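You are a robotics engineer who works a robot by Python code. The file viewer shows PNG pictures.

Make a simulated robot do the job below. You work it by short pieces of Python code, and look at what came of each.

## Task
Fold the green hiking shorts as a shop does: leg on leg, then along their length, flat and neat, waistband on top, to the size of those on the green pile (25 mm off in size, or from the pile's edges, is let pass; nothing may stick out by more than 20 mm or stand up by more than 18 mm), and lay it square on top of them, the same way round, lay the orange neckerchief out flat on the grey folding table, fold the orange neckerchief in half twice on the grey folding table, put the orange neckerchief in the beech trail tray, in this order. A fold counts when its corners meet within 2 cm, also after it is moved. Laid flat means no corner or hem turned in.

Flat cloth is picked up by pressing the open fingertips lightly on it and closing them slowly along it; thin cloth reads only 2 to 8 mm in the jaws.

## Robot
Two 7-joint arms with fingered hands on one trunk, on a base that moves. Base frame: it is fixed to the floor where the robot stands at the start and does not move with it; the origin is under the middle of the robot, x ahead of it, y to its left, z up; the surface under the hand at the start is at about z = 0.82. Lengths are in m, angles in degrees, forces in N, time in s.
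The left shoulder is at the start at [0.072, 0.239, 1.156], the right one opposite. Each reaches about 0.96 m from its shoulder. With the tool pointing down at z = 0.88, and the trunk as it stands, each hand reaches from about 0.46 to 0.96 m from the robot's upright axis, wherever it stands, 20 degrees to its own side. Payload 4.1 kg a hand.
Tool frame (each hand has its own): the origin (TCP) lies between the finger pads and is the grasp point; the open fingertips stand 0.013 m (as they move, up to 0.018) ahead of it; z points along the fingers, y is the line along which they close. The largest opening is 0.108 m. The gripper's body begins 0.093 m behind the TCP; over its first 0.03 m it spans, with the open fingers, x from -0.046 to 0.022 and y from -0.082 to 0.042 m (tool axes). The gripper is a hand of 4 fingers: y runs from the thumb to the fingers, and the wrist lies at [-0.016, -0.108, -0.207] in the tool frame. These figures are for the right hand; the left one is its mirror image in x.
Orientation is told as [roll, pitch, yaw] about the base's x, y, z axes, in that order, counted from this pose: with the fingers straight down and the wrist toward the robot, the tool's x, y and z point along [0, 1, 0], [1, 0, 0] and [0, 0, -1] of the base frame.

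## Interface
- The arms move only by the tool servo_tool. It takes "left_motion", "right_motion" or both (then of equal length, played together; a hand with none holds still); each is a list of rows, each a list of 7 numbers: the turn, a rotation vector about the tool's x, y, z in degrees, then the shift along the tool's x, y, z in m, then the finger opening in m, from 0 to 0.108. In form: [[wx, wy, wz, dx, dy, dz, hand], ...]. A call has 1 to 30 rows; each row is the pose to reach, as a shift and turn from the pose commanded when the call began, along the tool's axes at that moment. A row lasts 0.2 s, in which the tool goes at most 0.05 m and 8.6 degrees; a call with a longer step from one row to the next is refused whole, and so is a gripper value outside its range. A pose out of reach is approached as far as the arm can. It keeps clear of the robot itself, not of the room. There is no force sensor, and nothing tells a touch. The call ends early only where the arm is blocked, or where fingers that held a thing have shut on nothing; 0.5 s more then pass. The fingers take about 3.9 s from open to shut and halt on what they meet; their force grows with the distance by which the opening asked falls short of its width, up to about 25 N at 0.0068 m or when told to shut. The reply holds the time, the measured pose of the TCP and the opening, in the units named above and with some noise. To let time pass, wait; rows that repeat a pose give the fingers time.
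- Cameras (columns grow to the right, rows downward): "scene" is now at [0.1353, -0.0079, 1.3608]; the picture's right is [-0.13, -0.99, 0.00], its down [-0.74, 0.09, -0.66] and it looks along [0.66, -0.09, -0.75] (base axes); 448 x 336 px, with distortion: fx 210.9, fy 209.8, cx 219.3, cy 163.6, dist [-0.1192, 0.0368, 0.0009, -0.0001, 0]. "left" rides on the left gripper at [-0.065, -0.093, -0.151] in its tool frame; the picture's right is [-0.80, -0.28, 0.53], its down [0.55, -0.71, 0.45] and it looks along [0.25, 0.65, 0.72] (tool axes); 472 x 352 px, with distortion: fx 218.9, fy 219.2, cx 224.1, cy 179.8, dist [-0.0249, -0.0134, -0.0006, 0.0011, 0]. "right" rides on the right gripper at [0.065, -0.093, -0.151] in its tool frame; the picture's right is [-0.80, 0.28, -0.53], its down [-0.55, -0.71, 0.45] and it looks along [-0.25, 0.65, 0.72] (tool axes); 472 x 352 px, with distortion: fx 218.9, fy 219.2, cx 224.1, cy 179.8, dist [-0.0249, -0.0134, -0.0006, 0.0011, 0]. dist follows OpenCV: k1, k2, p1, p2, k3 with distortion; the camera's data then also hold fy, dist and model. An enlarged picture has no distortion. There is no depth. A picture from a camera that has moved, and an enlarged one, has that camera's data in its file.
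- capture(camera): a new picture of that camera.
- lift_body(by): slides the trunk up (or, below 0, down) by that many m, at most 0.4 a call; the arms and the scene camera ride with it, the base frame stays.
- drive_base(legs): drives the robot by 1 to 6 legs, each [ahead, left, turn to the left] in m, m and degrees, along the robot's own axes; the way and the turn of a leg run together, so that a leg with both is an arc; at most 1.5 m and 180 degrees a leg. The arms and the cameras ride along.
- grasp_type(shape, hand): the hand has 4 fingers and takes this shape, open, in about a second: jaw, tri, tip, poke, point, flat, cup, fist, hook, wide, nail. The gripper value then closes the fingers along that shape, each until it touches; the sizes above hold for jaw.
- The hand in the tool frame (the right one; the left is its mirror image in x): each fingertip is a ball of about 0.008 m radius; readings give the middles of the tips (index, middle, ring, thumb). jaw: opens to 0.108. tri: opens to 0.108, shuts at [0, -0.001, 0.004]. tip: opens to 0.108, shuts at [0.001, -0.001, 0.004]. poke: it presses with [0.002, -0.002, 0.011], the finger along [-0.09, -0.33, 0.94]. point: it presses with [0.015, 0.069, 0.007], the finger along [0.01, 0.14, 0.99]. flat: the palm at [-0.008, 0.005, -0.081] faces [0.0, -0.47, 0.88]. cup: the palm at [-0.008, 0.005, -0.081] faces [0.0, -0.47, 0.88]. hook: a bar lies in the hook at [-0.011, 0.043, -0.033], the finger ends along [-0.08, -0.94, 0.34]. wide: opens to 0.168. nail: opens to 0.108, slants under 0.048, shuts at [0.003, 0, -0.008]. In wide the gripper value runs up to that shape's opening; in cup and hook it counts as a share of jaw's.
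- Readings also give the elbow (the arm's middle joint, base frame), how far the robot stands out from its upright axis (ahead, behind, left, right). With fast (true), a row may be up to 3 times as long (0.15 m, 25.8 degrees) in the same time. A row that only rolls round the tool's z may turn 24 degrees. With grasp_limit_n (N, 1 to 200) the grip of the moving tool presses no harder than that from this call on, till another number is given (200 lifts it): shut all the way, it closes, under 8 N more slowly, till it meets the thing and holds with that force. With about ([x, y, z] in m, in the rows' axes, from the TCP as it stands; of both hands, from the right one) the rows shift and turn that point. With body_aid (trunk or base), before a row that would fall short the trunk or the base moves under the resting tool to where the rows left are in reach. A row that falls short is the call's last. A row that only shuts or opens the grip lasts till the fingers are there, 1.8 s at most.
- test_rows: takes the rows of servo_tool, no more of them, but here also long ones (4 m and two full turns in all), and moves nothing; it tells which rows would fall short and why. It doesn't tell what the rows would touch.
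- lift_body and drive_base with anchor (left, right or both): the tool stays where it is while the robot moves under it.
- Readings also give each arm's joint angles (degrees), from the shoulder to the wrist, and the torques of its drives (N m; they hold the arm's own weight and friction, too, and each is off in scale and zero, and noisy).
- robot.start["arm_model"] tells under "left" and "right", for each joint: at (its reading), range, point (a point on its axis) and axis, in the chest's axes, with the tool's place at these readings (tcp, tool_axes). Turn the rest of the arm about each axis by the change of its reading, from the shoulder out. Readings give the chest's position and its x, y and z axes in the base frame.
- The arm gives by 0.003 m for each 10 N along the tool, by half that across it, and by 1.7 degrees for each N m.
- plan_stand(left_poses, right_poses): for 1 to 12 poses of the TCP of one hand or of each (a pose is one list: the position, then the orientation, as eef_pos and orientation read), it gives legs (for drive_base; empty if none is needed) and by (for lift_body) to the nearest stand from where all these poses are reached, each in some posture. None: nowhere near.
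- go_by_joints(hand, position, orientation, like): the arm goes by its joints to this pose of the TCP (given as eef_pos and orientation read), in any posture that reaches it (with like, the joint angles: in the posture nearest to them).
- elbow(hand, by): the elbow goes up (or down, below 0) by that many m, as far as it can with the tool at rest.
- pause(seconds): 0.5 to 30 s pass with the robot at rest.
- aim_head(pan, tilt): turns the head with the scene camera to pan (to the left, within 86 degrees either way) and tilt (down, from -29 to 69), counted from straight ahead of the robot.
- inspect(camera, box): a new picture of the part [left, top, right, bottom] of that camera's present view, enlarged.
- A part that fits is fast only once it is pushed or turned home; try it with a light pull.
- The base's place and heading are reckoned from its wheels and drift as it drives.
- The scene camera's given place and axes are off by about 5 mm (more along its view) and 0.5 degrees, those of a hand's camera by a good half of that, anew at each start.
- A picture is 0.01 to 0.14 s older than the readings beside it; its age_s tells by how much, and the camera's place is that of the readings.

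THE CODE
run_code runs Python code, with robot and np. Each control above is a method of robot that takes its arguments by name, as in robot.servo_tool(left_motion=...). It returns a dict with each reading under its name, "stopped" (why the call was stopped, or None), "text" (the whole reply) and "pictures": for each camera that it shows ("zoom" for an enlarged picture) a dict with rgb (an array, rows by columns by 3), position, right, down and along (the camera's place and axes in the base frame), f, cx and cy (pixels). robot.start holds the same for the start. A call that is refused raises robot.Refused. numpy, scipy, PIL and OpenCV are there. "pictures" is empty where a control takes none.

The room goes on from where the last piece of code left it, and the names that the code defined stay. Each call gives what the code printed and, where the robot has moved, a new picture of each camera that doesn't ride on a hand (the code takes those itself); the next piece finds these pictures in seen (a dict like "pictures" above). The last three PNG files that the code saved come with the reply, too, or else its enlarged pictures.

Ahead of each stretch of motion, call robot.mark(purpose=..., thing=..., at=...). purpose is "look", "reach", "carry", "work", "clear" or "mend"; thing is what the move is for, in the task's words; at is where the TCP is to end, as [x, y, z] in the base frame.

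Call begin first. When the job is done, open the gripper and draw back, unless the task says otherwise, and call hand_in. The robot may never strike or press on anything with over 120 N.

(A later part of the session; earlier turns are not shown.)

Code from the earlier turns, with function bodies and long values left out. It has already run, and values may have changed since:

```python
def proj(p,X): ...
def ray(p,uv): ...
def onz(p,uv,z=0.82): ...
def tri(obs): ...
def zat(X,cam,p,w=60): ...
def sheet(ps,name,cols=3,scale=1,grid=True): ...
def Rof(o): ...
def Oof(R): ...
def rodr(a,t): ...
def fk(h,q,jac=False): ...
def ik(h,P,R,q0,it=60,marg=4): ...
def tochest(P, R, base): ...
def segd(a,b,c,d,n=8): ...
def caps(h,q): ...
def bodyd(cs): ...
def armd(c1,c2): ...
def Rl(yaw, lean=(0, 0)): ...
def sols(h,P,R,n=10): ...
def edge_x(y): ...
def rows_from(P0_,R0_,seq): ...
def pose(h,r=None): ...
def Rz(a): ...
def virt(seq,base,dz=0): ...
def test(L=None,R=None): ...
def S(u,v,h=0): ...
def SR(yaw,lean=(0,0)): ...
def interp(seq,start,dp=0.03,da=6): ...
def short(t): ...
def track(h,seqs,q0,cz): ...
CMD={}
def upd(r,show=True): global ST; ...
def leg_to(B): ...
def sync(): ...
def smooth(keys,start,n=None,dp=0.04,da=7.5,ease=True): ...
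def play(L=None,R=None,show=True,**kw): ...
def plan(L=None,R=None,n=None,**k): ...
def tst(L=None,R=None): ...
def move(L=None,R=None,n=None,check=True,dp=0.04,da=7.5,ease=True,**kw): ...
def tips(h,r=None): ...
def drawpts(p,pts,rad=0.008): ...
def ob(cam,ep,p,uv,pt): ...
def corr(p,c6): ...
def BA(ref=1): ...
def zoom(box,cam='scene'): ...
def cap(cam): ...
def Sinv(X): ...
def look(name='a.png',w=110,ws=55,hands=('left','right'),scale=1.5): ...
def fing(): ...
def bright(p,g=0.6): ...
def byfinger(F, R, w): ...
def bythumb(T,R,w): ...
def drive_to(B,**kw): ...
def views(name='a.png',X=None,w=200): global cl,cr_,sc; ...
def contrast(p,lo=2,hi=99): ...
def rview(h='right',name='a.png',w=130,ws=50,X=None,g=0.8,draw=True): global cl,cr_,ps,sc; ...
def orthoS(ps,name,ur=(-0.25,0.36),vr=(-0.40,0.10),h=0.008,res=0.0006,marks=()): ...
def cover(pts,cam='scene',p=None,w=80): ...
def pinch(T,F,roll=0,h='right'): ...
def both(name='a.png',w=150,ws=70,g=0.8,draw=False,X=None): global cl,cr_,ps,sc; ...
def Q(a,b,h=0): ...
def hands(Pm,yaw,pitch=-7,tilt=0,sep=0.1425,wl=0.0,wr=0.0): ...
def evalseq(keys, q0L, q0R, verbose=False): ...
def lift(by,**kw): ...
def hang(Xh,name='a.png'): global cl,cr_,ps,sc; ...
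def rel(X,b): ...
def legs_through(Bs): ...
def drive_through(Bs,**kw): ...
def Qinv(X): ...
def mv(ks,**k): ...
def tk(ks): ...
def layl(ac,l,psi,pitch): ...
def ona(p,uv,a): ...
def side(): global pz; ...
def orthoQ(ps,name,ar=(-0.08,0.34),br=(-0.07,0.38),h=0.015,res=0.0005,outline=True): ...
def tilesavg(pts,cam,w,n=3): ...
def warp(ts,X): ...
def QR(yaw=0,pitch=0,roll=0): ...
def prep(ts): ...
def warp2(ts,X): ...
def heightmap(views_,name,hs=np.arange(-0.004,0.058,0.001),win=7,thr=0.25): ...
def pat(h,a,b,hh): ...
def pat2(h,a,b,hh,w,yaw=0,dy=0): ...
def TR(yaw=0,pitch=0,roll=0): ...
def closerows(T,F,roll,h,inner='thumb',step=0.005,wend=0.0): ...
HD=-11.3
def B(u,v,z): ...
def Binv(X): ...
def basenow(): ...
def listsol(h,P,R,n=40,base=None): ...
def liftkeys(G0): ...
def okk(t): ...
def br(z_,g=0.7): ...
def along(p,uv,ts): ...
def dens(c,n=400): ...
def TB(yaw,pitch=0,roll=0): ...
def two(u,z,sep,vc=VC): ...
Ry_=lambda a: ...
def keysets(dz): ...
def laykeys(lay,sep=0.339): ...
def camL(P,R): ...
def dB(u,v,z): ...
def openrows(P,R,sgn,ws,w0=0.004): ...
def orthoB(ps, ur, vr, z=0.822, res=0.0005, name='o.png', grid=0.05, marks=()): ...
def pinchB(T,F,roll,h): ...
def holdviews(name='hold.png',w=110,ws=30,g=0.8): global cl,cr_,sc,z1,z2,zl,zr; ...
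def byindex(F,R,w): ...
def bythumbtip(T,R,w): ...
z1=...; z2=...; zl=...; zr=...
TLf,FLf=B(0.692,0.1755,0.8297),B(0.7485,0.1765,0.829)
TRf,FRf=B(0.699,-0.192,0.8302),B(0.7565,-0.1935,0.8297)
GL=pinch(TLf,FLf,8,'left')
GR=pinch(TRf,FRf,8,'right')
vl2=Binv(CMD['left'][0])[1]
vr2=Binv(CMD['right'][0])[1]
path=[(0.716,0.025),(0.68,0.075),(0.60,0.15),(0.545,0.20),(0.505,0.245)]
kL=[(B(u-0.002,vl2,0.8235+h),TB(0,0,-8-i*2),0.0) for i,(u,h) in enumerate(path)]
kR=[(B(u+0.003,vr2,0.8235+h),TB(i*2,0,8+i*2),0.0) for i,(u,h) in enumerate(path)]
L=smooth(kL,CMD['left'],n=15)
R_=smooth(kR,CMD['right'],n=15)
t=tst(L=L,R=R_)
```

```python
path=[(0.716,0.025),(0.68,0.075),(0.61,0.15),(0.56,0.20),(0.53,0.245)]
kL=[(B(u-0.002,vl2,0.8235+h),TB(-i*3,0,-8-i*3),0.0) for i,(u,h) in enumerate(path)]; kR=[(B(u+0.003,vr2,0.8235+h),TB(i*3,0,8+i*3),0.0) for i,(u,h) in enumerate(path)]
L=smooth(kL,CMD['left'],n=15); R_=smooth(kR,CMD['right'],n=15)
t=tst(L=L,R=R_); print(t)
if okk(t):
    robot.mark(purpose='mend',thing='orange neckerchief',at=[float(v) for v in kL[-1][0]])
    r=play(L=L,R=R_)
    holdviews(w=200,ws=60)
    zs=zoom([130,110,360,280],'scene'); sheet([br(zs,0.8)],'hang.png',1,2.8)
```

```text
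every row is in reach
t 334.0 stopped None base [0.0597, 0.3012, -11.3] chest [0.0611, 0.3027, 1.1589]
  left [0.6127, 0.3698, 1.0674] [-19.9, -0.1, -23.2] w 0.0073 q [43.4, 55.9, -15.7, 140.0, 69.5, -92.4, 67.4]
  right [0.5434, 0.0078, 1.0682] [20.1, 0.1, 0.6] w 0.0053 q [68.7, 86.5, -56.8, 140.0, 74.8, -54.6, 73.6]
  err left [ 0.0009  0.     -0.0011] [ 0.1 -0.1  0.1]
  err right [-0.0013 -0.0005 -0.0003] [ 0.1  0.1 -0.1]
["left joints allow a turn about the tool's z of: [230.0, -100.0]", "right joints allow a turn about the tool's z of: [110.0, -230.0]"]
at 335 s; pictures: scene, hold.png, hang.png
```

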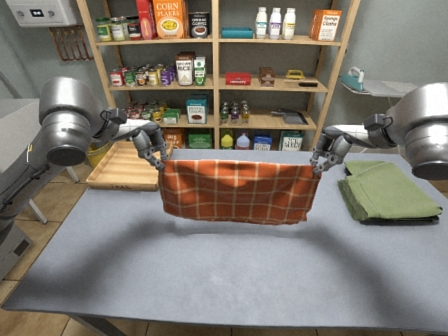

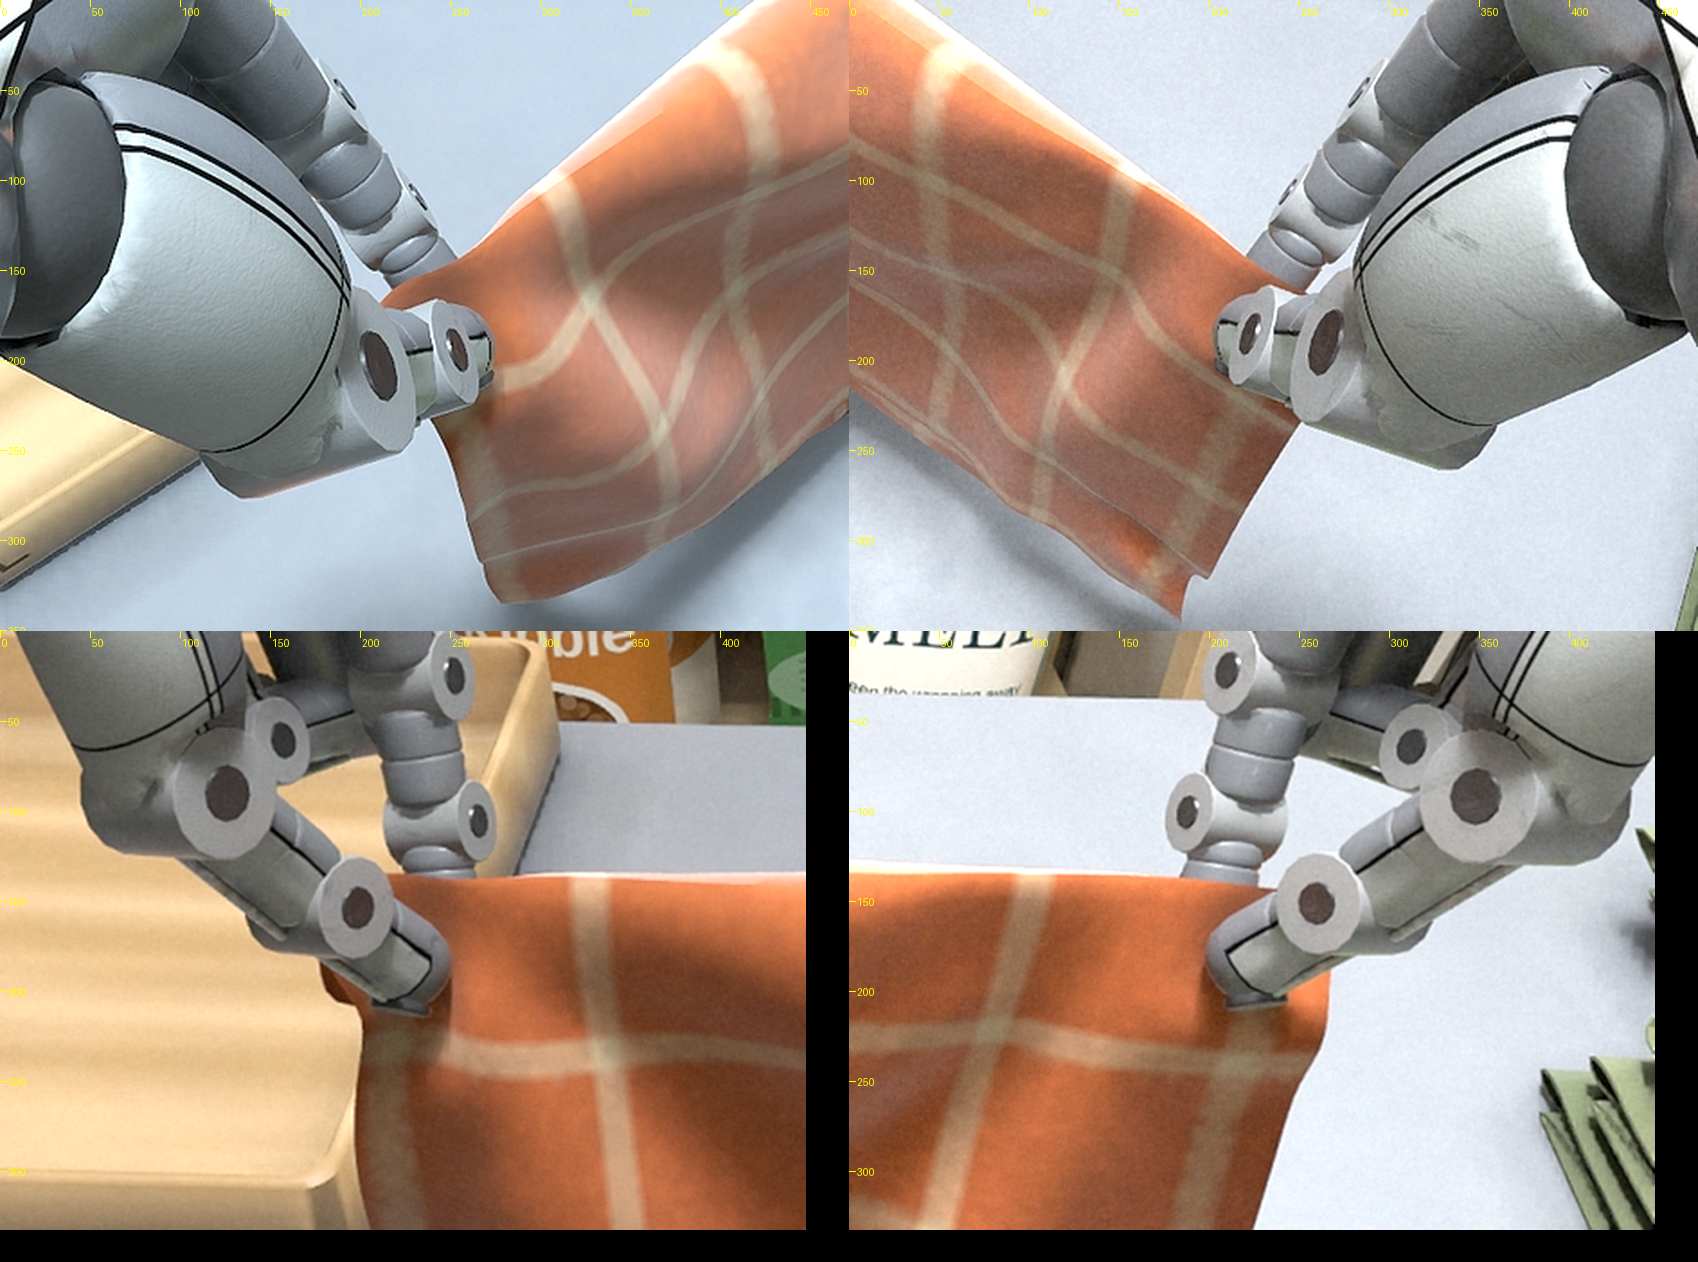

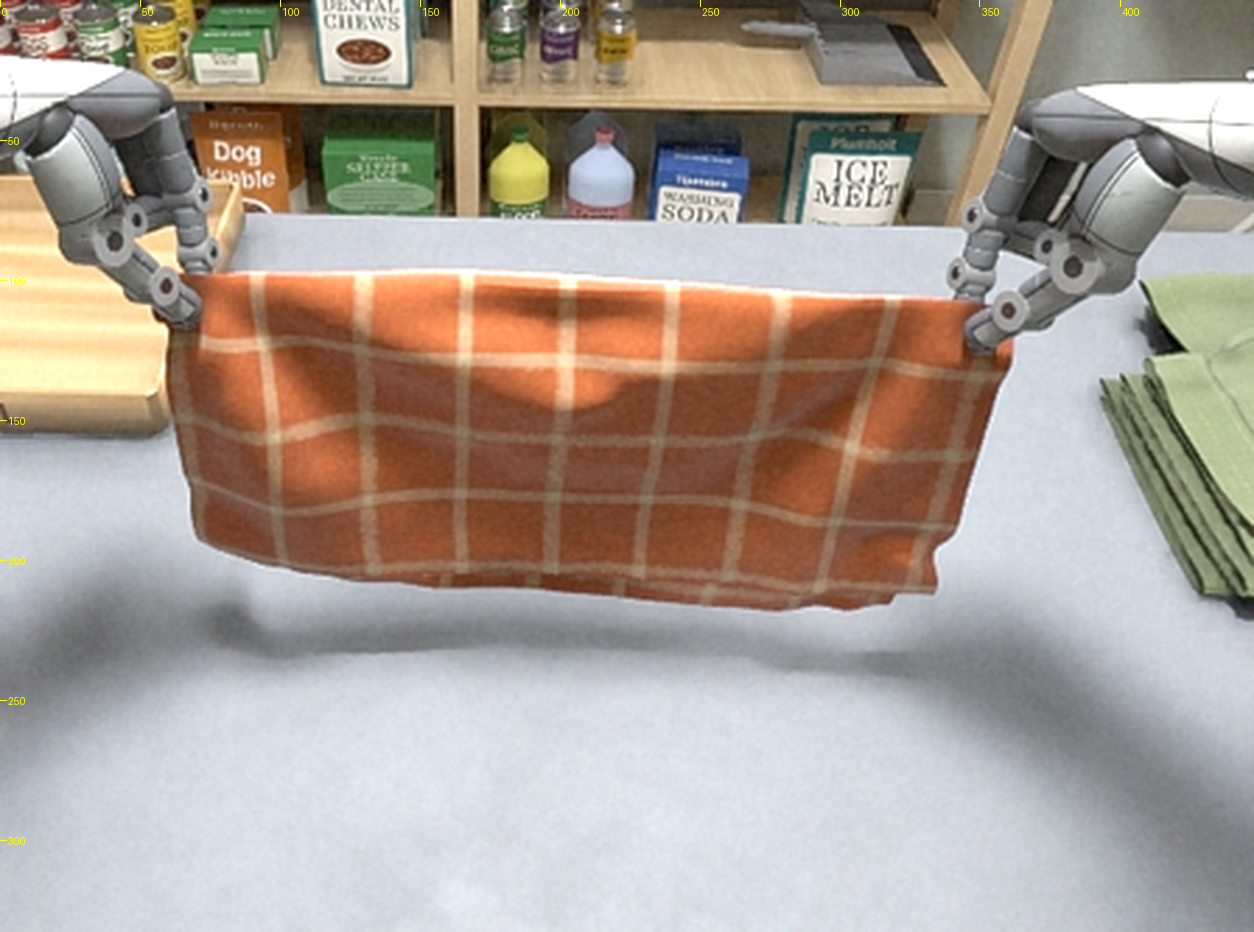

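```python
import inspect as _i
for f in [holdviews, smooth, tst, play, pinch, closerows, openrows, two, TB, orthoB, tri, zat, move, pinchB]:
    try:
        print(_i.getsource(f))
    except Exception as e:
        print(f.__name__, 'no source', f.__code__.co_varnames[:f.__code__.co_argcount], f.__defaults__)
holdviews('h200')
```

```text
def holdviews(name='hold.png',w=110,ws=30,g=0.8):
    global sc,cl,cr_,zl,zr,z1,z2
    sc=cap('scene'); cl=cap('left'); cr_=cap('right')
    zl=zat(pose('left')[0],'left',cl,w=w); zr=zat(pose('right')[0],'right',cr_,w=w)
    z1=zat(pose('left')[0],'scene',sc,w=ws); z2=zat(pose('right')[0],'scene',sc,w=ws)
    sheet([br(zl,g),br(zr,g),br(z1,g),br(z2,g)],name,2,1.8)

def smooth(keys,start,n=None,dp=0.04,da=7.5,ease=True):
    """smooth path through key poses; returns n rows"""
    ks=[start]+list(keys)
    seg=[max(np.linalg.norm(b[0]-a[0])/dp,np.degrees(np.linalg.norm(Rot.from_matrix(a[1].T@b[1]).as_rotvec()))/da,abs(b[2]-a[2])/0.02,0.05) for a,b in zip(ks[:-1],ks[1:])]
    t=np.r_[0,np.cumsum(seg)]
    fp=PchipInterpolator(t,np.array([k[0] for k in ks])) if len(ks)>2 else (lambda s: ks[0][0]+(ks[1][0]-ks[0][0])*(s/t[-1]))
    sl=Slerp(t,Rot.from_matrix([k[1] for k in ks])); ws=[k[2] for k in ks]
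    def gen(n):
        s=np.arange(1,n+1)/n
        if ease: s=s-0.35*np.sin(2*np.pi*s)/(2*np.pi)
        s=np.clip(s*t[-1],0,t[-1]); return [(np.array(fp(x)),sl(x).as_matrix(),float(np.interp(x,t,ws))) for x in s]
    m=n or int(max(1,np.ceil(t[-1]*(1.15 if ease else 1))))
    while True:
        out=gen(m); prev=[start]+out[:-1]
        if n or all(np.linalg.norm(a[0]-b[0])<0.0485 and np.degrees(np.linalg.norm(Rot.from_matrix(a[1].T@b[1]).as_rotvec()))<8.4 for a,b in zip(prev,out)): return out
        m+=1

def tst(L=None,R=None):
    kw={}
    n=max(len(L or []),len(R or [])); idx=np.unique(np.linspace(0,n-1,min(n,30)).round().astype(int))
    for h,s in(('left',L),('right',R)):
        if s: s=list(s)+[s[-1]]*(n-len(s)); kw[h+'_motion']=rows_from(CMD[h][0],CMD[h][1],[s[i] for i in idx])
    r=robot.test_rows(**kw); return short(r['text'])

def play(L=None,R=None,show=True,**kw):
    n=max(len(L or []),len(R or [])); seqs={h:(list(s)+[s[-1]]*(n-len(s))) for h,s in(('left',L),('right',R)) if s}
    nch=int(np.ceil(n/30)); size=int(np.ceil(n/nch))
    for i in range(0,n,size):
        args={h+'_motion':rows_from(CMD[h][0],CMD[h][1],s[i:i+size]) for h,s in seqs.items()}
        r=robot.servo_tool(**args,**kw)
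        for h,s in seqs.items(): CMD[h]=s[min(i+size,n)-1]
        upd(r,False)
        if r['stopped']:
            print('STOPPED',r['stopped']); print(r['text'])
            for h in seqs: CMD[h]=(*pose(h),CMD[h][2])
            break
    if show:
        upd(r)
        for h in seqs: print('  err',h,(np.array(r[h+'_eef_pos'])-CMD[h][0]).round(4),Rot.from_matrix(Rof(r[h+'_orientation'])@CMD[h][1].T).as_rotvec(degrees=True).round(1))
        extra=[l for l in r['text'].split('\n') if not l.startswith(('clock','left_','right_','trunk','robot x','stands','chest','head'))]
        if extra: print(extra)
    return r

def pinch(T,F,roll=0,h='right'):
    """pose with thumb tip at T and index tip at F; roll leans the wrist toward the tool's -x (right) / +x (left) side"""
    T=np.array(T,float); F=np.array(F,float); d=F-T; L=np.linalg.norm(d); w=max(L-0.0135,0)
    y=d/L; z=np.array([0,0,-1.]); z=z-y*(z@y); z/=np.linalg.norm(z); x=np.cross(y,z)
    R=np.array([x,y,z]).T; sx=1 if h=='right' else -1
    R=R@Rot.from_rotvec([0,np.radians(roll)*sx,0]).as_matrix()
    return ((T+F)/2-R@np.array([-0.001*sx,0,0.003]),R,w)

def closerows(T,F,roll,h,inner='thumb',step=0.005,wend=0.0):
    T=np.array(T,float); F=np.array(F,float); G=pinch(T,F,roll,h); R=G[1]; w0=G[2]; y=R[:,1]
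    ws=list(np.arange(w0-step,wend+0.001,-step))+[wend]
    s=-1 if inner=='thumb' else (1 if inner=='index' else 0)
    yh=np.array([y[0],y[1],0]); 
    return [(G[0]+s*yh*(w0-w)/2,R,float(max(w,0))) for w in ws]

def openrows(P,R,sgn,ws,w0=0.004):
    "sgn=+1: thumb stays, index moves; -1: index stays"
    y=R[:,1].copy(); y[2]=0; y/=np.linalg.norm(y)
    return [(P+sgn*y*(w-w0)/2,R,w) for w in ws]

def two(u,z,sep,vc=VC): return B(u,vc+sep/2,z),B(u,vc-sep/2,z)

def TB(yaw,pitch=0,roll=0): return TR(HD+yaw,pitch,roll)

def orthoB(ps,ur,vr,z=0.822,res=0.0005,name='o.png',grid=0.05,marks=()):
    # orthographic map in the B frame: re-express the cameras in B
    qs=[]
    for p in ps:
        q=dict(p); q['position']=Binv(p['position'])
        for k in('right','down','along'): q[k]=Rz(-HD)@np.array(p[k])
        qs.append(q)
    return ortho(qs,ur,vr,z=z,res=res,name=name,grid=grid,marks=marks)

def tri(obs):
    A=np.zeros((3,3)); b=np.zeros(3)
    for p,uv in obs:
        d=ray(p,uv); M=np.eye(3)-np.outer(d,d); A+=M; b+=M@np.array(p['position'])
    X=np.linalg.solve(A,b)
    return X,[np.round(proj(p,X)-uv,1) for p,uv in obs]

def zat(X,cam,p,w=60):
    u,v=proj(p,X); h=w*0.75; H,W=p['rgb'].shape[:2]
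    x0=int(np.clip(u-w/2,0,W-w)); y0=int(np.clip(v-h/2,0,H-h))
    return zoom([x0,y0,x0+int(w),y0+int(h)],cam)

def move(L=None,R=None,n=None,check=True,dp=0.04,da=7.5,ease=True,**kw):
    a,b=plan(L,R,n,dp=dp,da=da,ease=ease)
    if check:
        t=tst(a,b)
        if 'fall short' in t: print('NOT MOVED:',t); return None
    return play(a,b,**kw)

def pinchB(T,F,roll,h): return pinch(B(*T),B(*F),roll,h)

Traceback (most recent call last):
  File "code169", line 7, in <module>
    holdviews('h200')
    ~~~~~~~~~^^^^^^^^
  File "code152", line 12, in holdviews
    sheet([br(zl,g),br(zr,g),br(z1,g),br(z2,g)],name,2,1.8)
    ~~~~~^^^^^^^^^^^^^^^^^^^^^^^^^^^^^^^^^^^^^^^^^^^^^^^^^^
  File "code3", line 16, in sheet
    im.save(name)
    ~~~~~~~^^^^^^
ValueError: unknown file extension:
at 335 s; pictures: 1441_zoom.png, 1442_zoom.png, 1443_zoom.png
```

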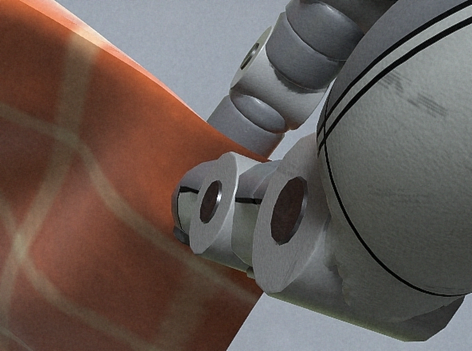

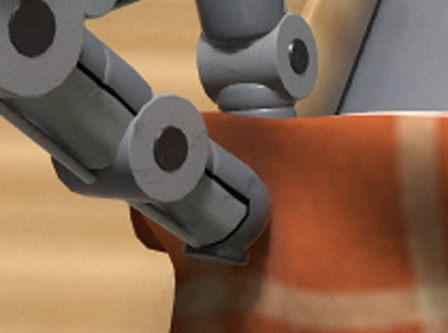

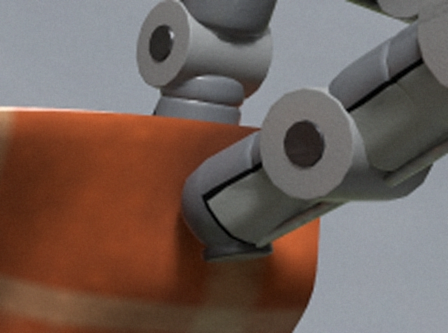

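```python
sc=cap('scene'); cl=cap('left'); cr_=cap('right')
from PIL import Image
for nm,p in (('a201.png',sc),('b201.png',cl),('c201.png',cr_)):
    im=Image.fromarray(np.asarray(br(p,0.8)['rgb'] if isinstance(br(p,0.8),dict) else br(p,0.8)).astype(np.uint8))
    im.resize((im.width*2,im.height*2),Image.LANCZOS).save(nm)
print(Binv(CMD['left'][0]),Binv(CMD['right'][0]))
print(Binv(pose('left')[0]),Binv(pose('right')[0]))
```

```text
[0.528  0.1754 1.0685] [ 0.533  -0.1922  1.0685]
[0.5288 0.1756 1.0674] [ 0.5318 -0.1929  1.0682]
at 335 s; pictures: a201.png, b201.png, c201.png
```

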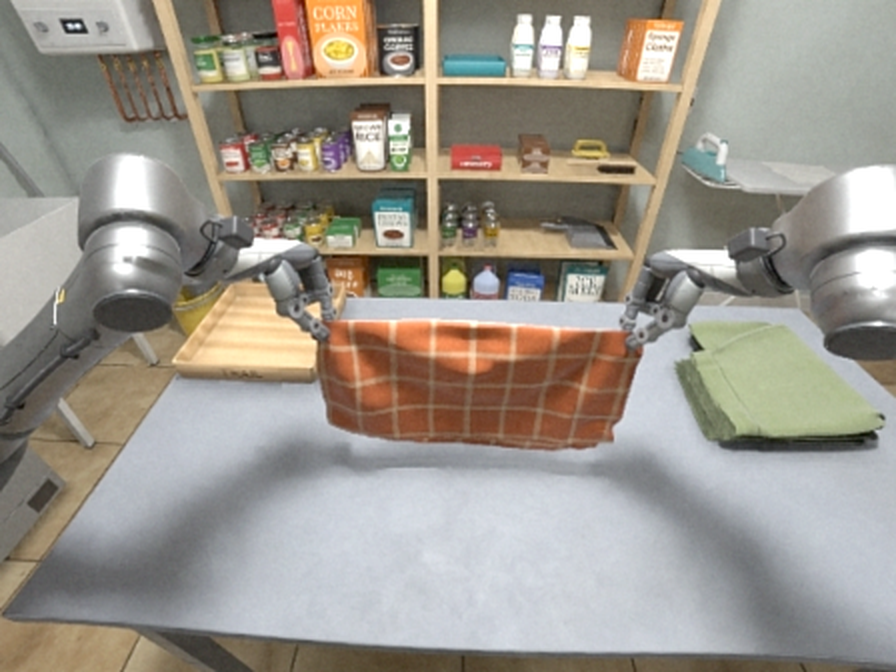

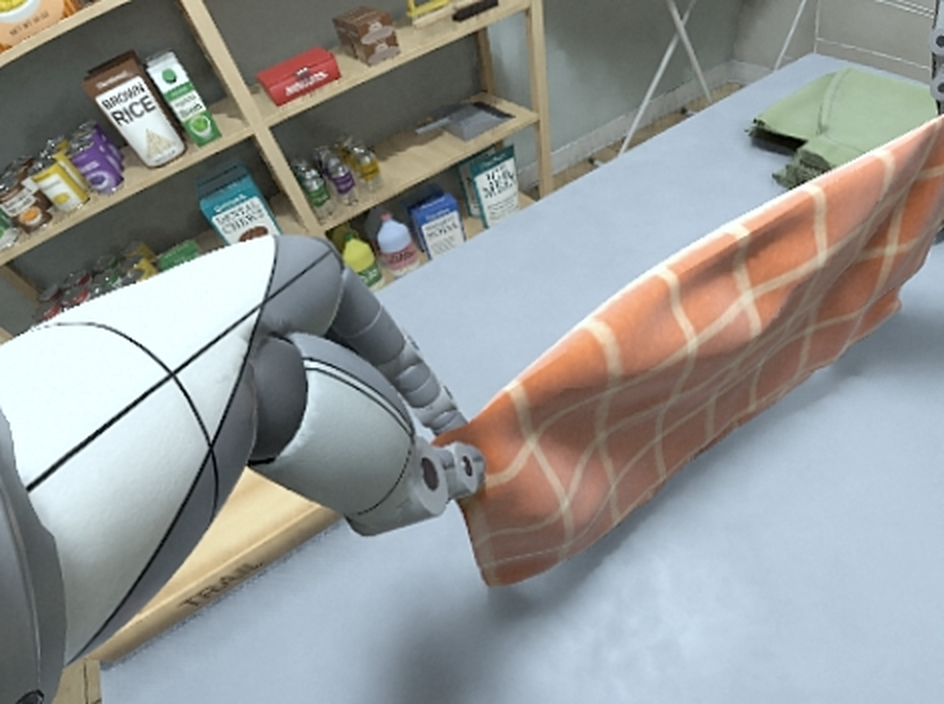

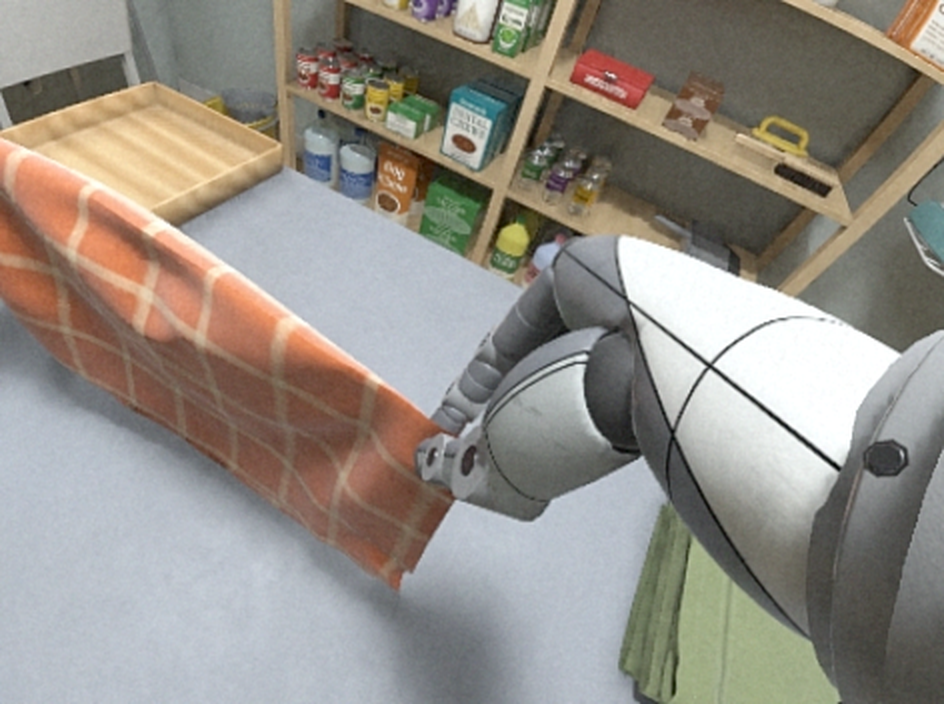

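```python
zA=zoom([150,190,210,235],'scene'); zB=zoom([270,195,330,240],'scene')
zC=zoom([210,240,310,315],'left'); zD=zoom([150,240,250,315],'right')
sheet([br(zA,0.8),br(zB,0.8),br(zC,0.8),br(zD,0.8)],'h202.png',2,1.8)
```

```text
at 335 s; pictures: h202.png
```

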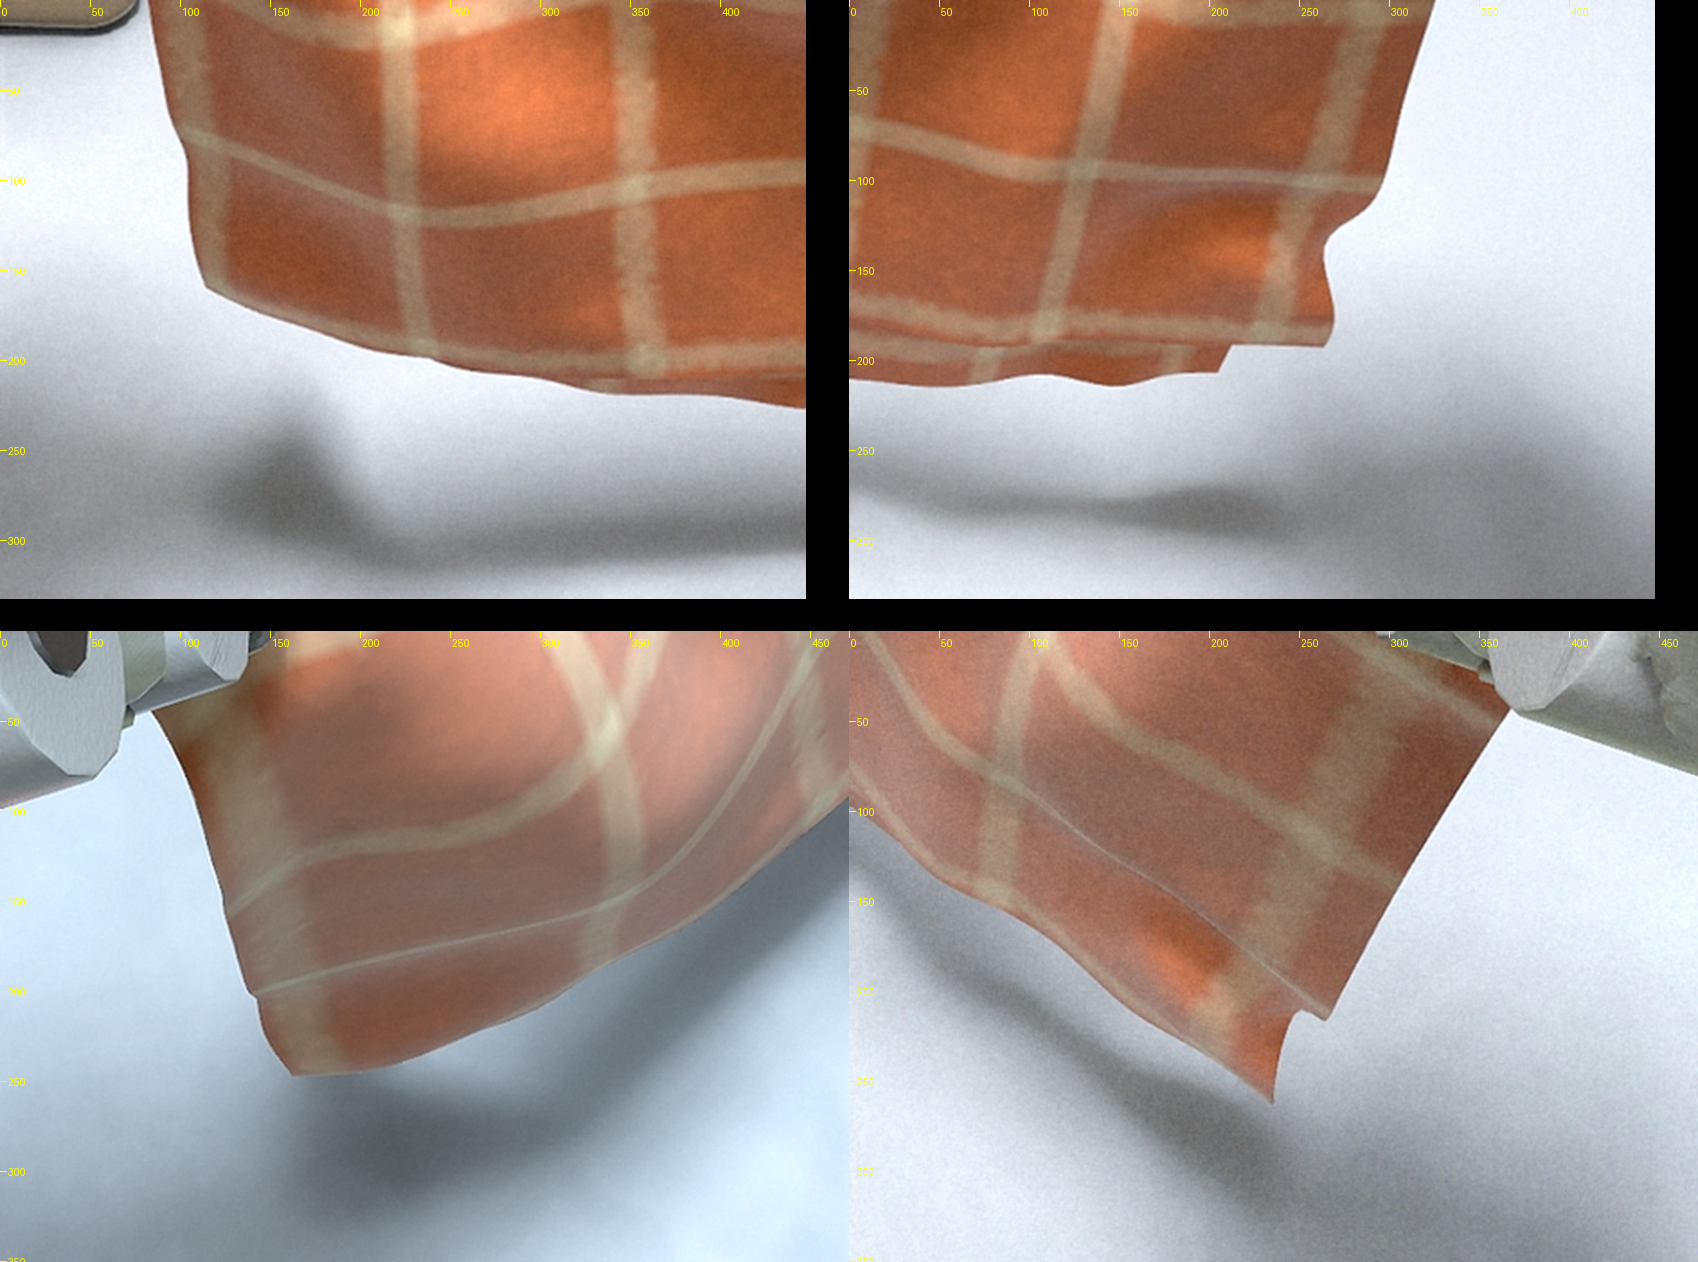

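```python
for a,b in (((zA,(115,160)),(zC,(162,246))),((zB,(264,192)),(zD,(235,262))),((zA,(235,199)),(zC,(333,187))),((zB,(108,190)),(zD,(82,152)))):
    X,e=tri([(a[0],np.array(a[1])),(b[0],np.array(b[1]))]); print(Binv(X).round(4),e)
# far layer's corner on the right: ray
for uv in ((205,206),(264,192),(70,212)):
    d=ray(zB,np.array(uv)); p=np.array(zB['position'])
    print(uv,[Binv(p+d*(z-p[2])/d[2]).round(3) for z in (0.90,0.89,0.88,0.87,0.86)])
zE=zoom([190,195,290,240],'scene'); zF=zoom([20,170,160,275],'right'); zG=zoom([300,130,472,260],'left')
sheet([br(zE,0.8),br(zF,0.8),br(zG,0.8)],'h203.png',2,1.8)
```

```text
[0.5181 0.1966 0.898 ] [array([ 0., -0.]), array([-0.,  0.])]
[ 0.5112 -0.2105  0.8938] [array([-0.1, -0.1]), array([0. , 0.2])]
[0.5049 0.144  0.8954] [array([ 2. , -1.3]), array([-0.8,  3.1])]
[ 0.5139 -0.1509  0.8858] [array([0.2, 0.2]), array([-0.1, -0.4])]
(205, 206) [array([ 0.498, -0.183,  0.9  ]), array([ 0.506, -0.187,  0.89 ]), array([ 0.513, -0.191,  0.88 ]), array([ 0.52 , -0.195,  0.87 ]), array([ 0.528, -0.199,  0.86 ])]
(264, 192) [array([ 0.506, -0.208,  0.9  ]), array([ 0.514, -0.212,  0.89 ]), array([ 0.522, -0.217,  0.88 ]), array([ 0.529, -0.221,  0.87 ]), array([ 0.537, -0.226,  0.86 ])]
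(70, 212) [array([ 0.492, -0.13 ,  0.9  ]), array([ 0.499, -0.132,  0.89 ]), array([ 0.507, -0.135,  0.88 ]), array([ 0.514, -0.138,  0.87 ]), array([ 0.521, -0.141,  0.86 ])]
at 335 s; pictures: h203.png
```

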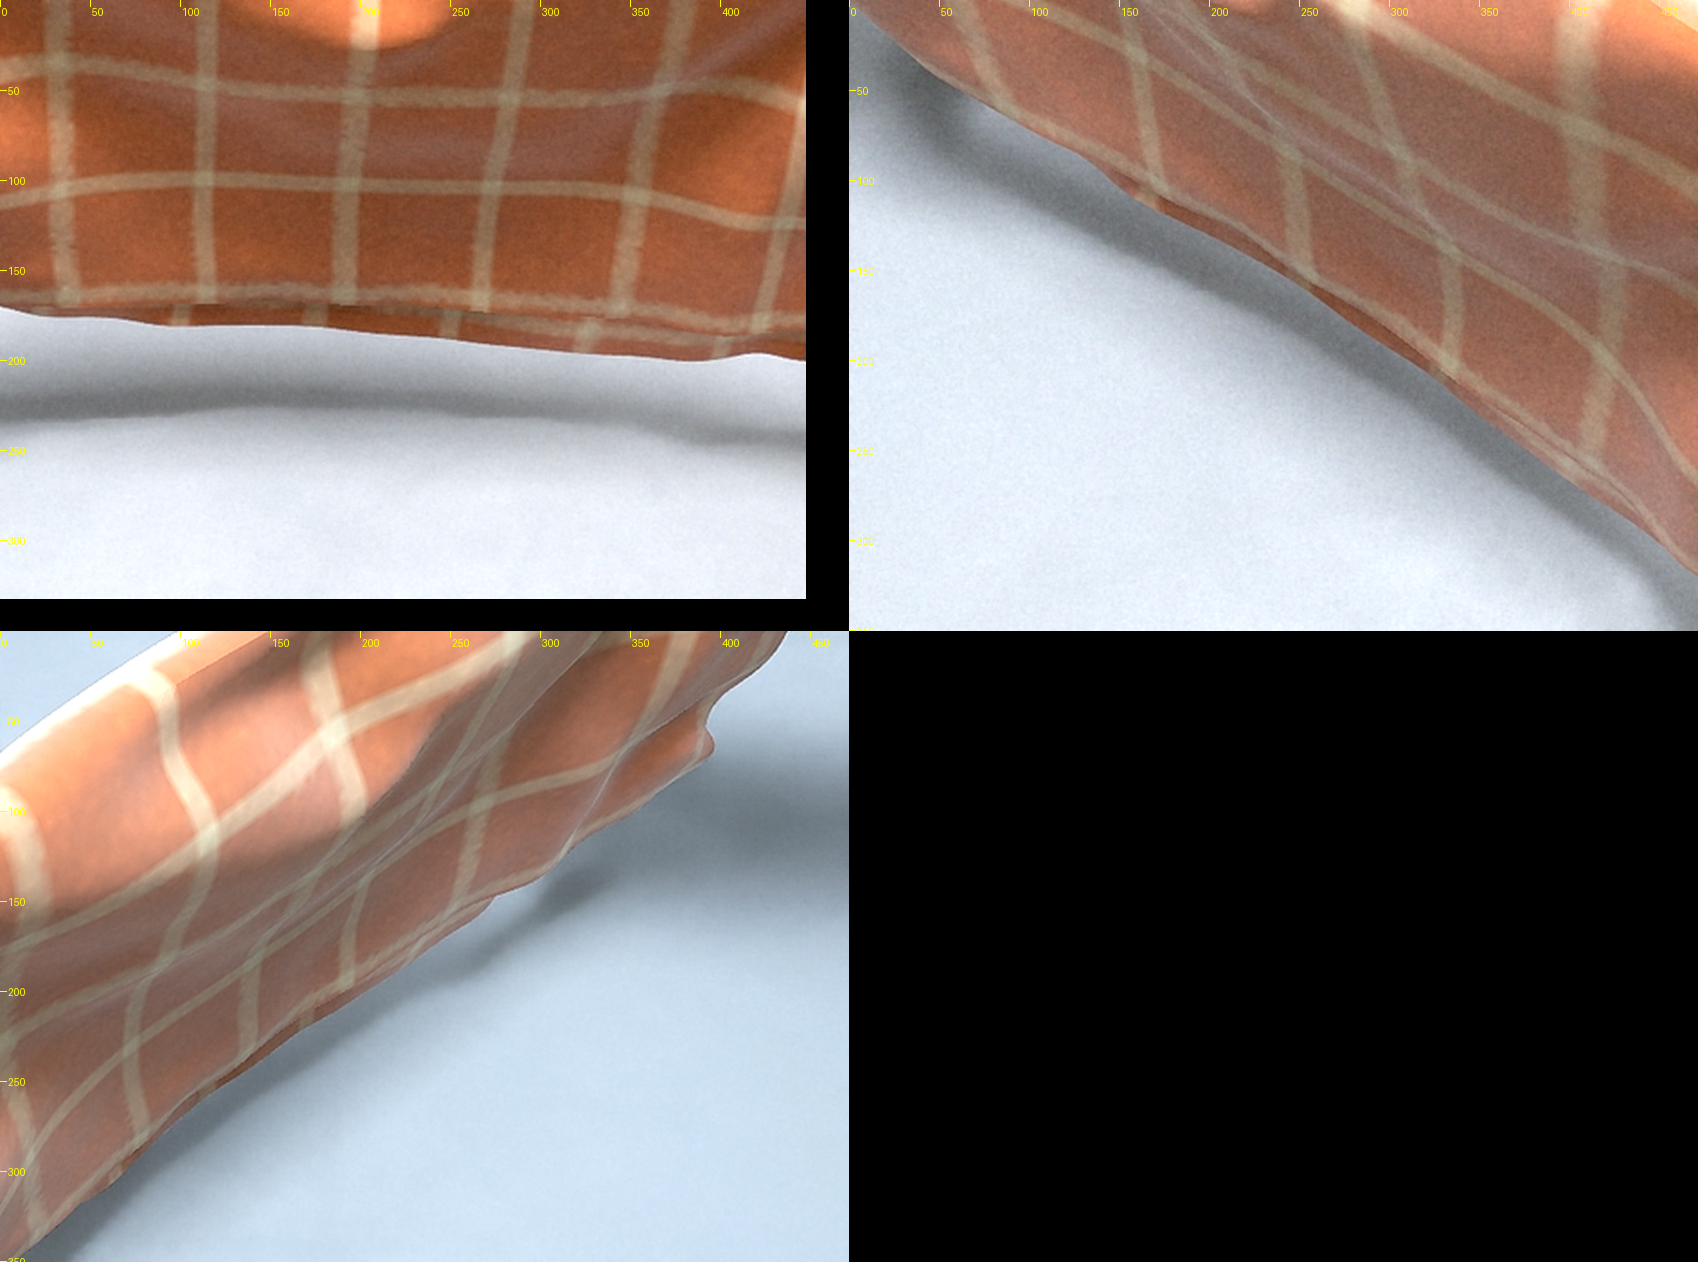

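```python
print((Rz(-HD)@TB(0,15,0)).round(2))
sg=1 if (Rz(-HD)@TB(0,15,0))[0,2]<0 else -1   # sign for fingers pointing back toward the robot
print('sg',sg)
path=[(0.548,1.026,0),(0.60,1.003,2),(0.655,0.977,5),(0.71,0.93,9),(0.75,0.875,13),(0.768,0.840,15)]
kl=[(B(u-0.001,0.1757,z),TB(-12+6*i/5,sg*p,-20+6*i/5),0.0) for i,(u,z,p) in enumerate(path)]
kr=[(B(u+0.002,-0.1925,z),TB(12-6*i/5,sg*p,20-6*i/5),0.0) for i,(u,z,p) in enumerate(path)]
print(CMD['left'][2],CMD['right'][2])
L=smooth(kl,CMD['left'],n=18); R=smooth(kr,CMD['right'],n=18)
t=tst(L,R); print(t, okk(t))
```

```text
[[-0.    0.97  0.26]
 [ 1.   -0.    0.  ]
 [ 0.    0.26 -0.97]]
sg -1
0.0 0.0
every row is in reach True
at 335 s; pictures: scene
```

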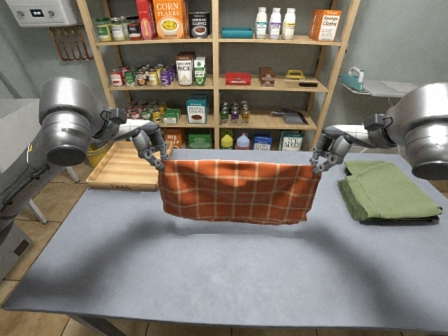

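```python
robot.mark(purpose='work',thing='orange neckerchief',at=[float(x) for x in kr[-1][0]])
r=play(L,R)
holdviews('h204.png')
orthoB([sc],(0.45,0.9),(-0.3,0.3),z=0.824,res=0.0005,name='o204.png')
```

```text
t 338.9 stopped None base [0.0597, 0.3012, -11.3] chest [0.0638, 0.3021, 1.1593]
  left [0.848, 0.3226, 0.8394] [-14.2, 15.0, -17.5] w 0.0073 q [54.8, 33.6, -39.7, 75.8, 56.1, -76.1, 38.9]
  right [0.7764, -0.0393, 0.839] [14.2, 14.9, -5.5] w 0.004 q [69.1, 46.6, -72.1, 77.7, 76.9, -55.8, 46.9]
  err left [ 0.0017 -0.0006 -0.0006] [-0.2  0.1 -0.1]
  err right [-0.0007 -0.0009 -0.001 ] [ 0.2 -0.1 -0.3]
["left joints allow a turn about the tool's z of: [60.0, -80.0]", "right joints allow a turn about the tool's z of: [80.0, -50.0]"]
at 339 s; pictures: scene, h204.png, o204.png
```

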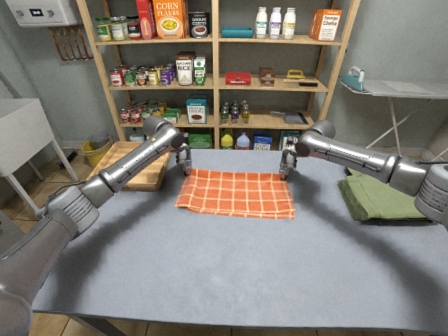

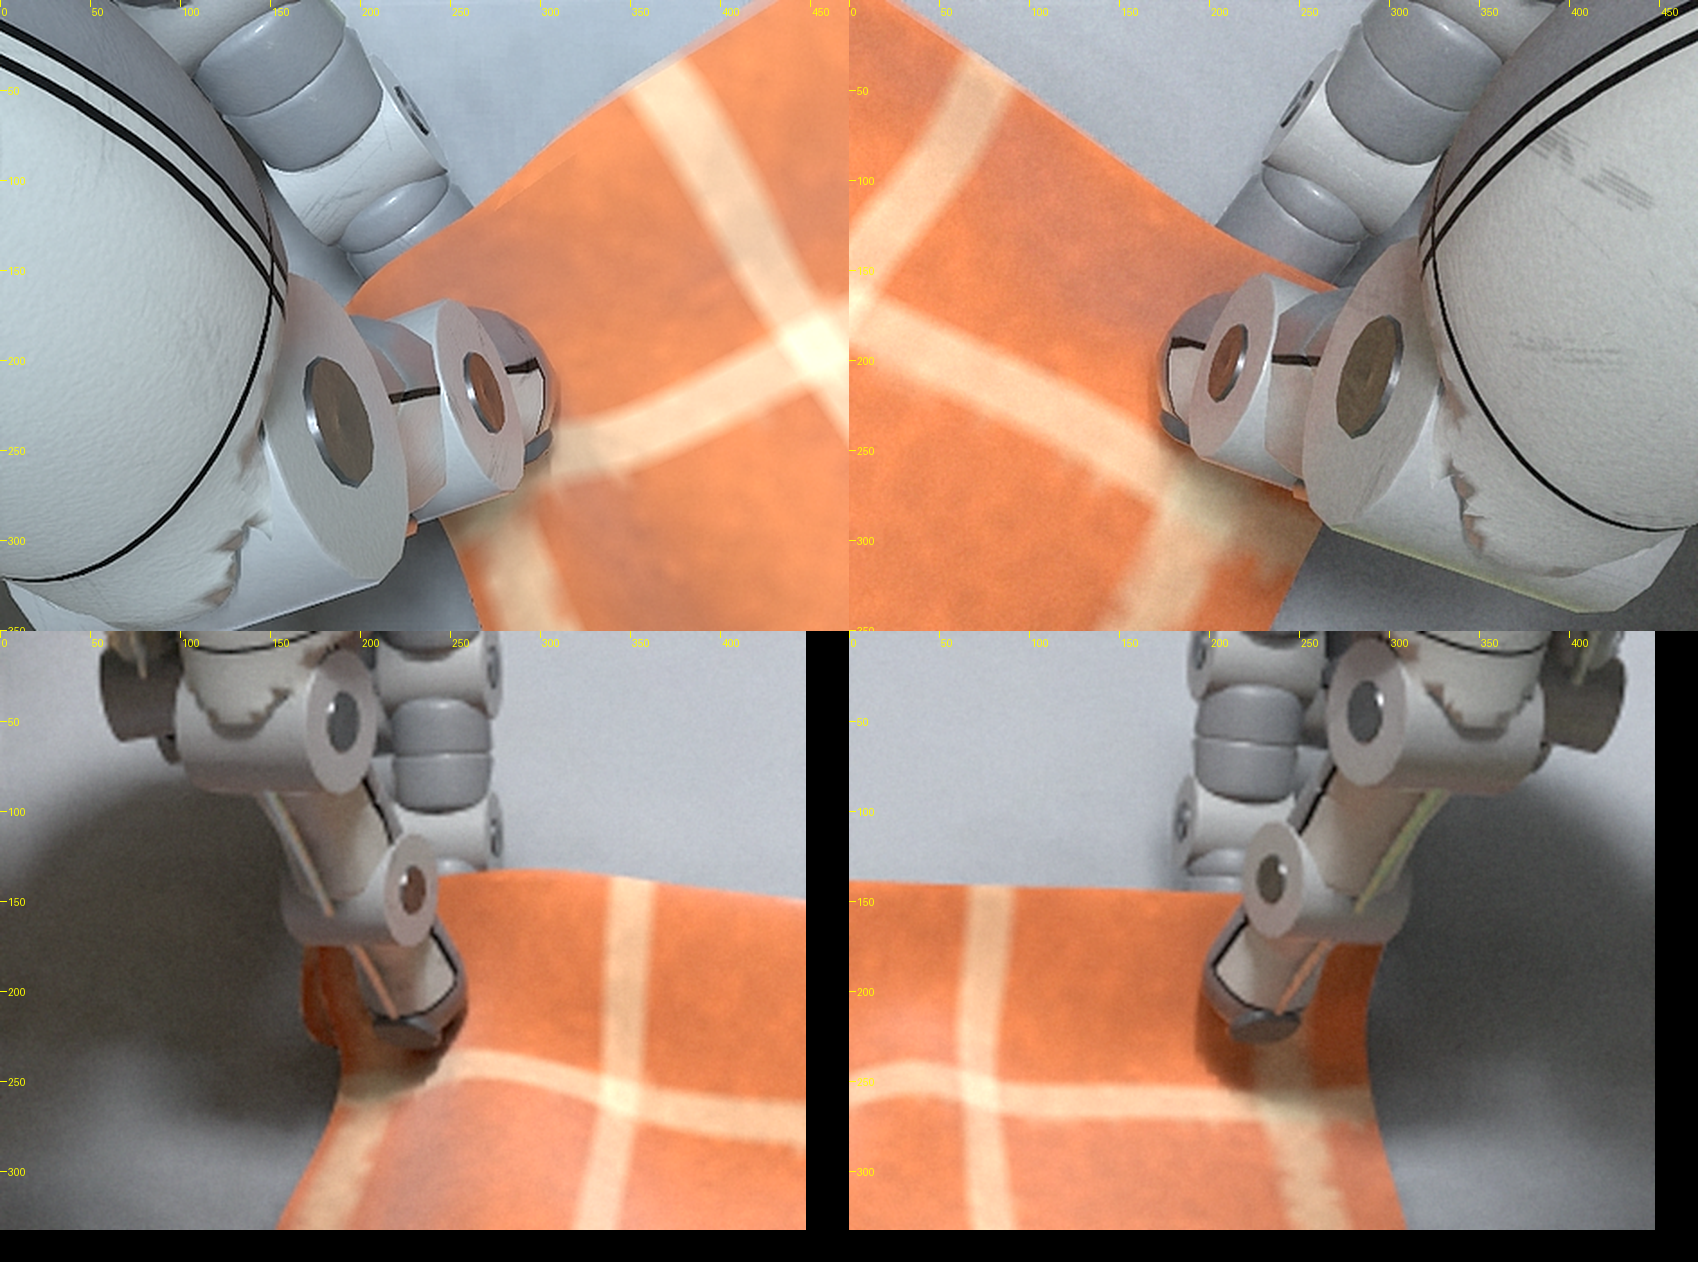

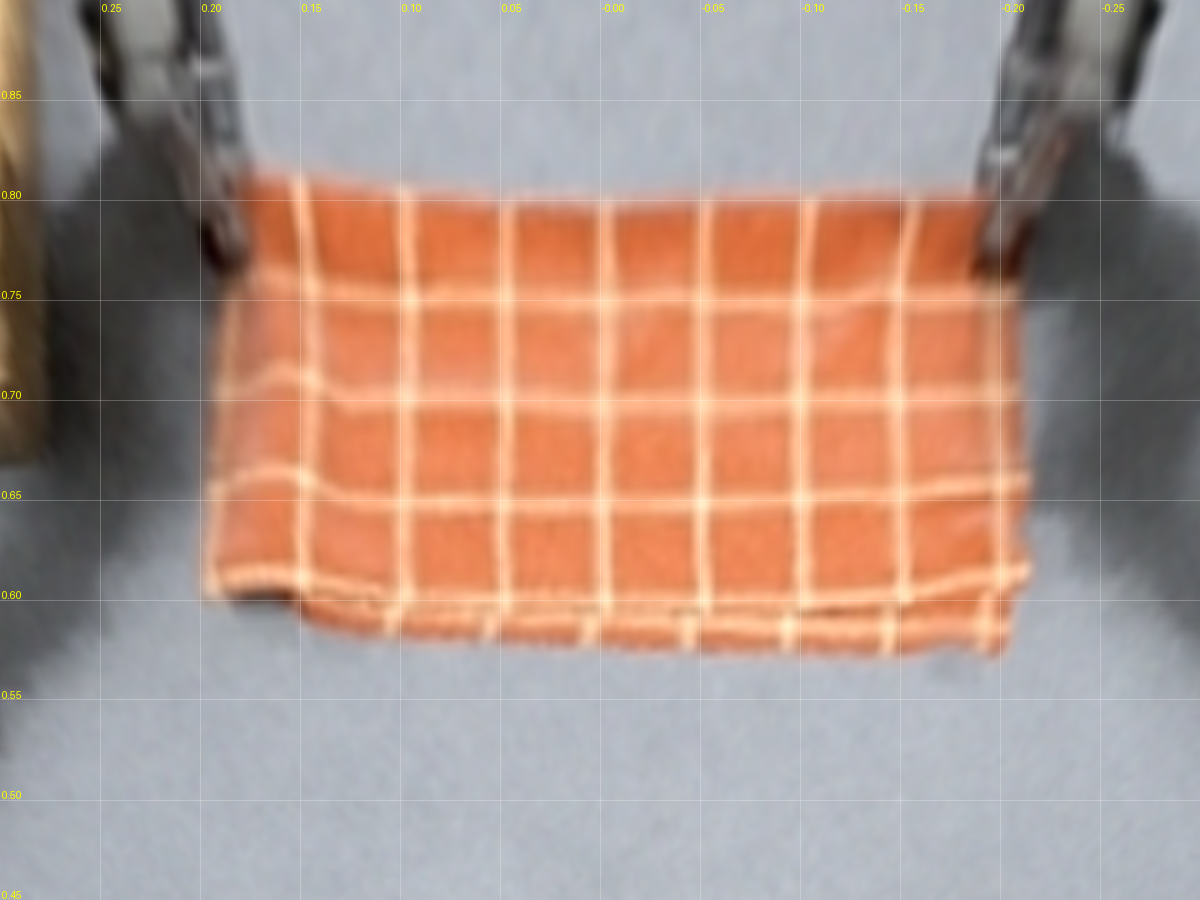

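```python
zA=zat(B(0.63,0.17,0.825),'scene',sc,w=50); zB=zat(B(0.61,-0.19,0.825),'scene',sc,w=50)
print(proj(cl,B(0.62,0.17,0.825)),proj(cr_,B(0.61,-0.19,0.825)))
sheet([br(zA,0.9),br(zB,0.9),br(cl,0.9),br(cr_,0.9)],'h205.png',2,1.8)
```

```text
[341.8734 418.3495] [105.6249 427.0973]
at 339 s; pictures: h205.png
```

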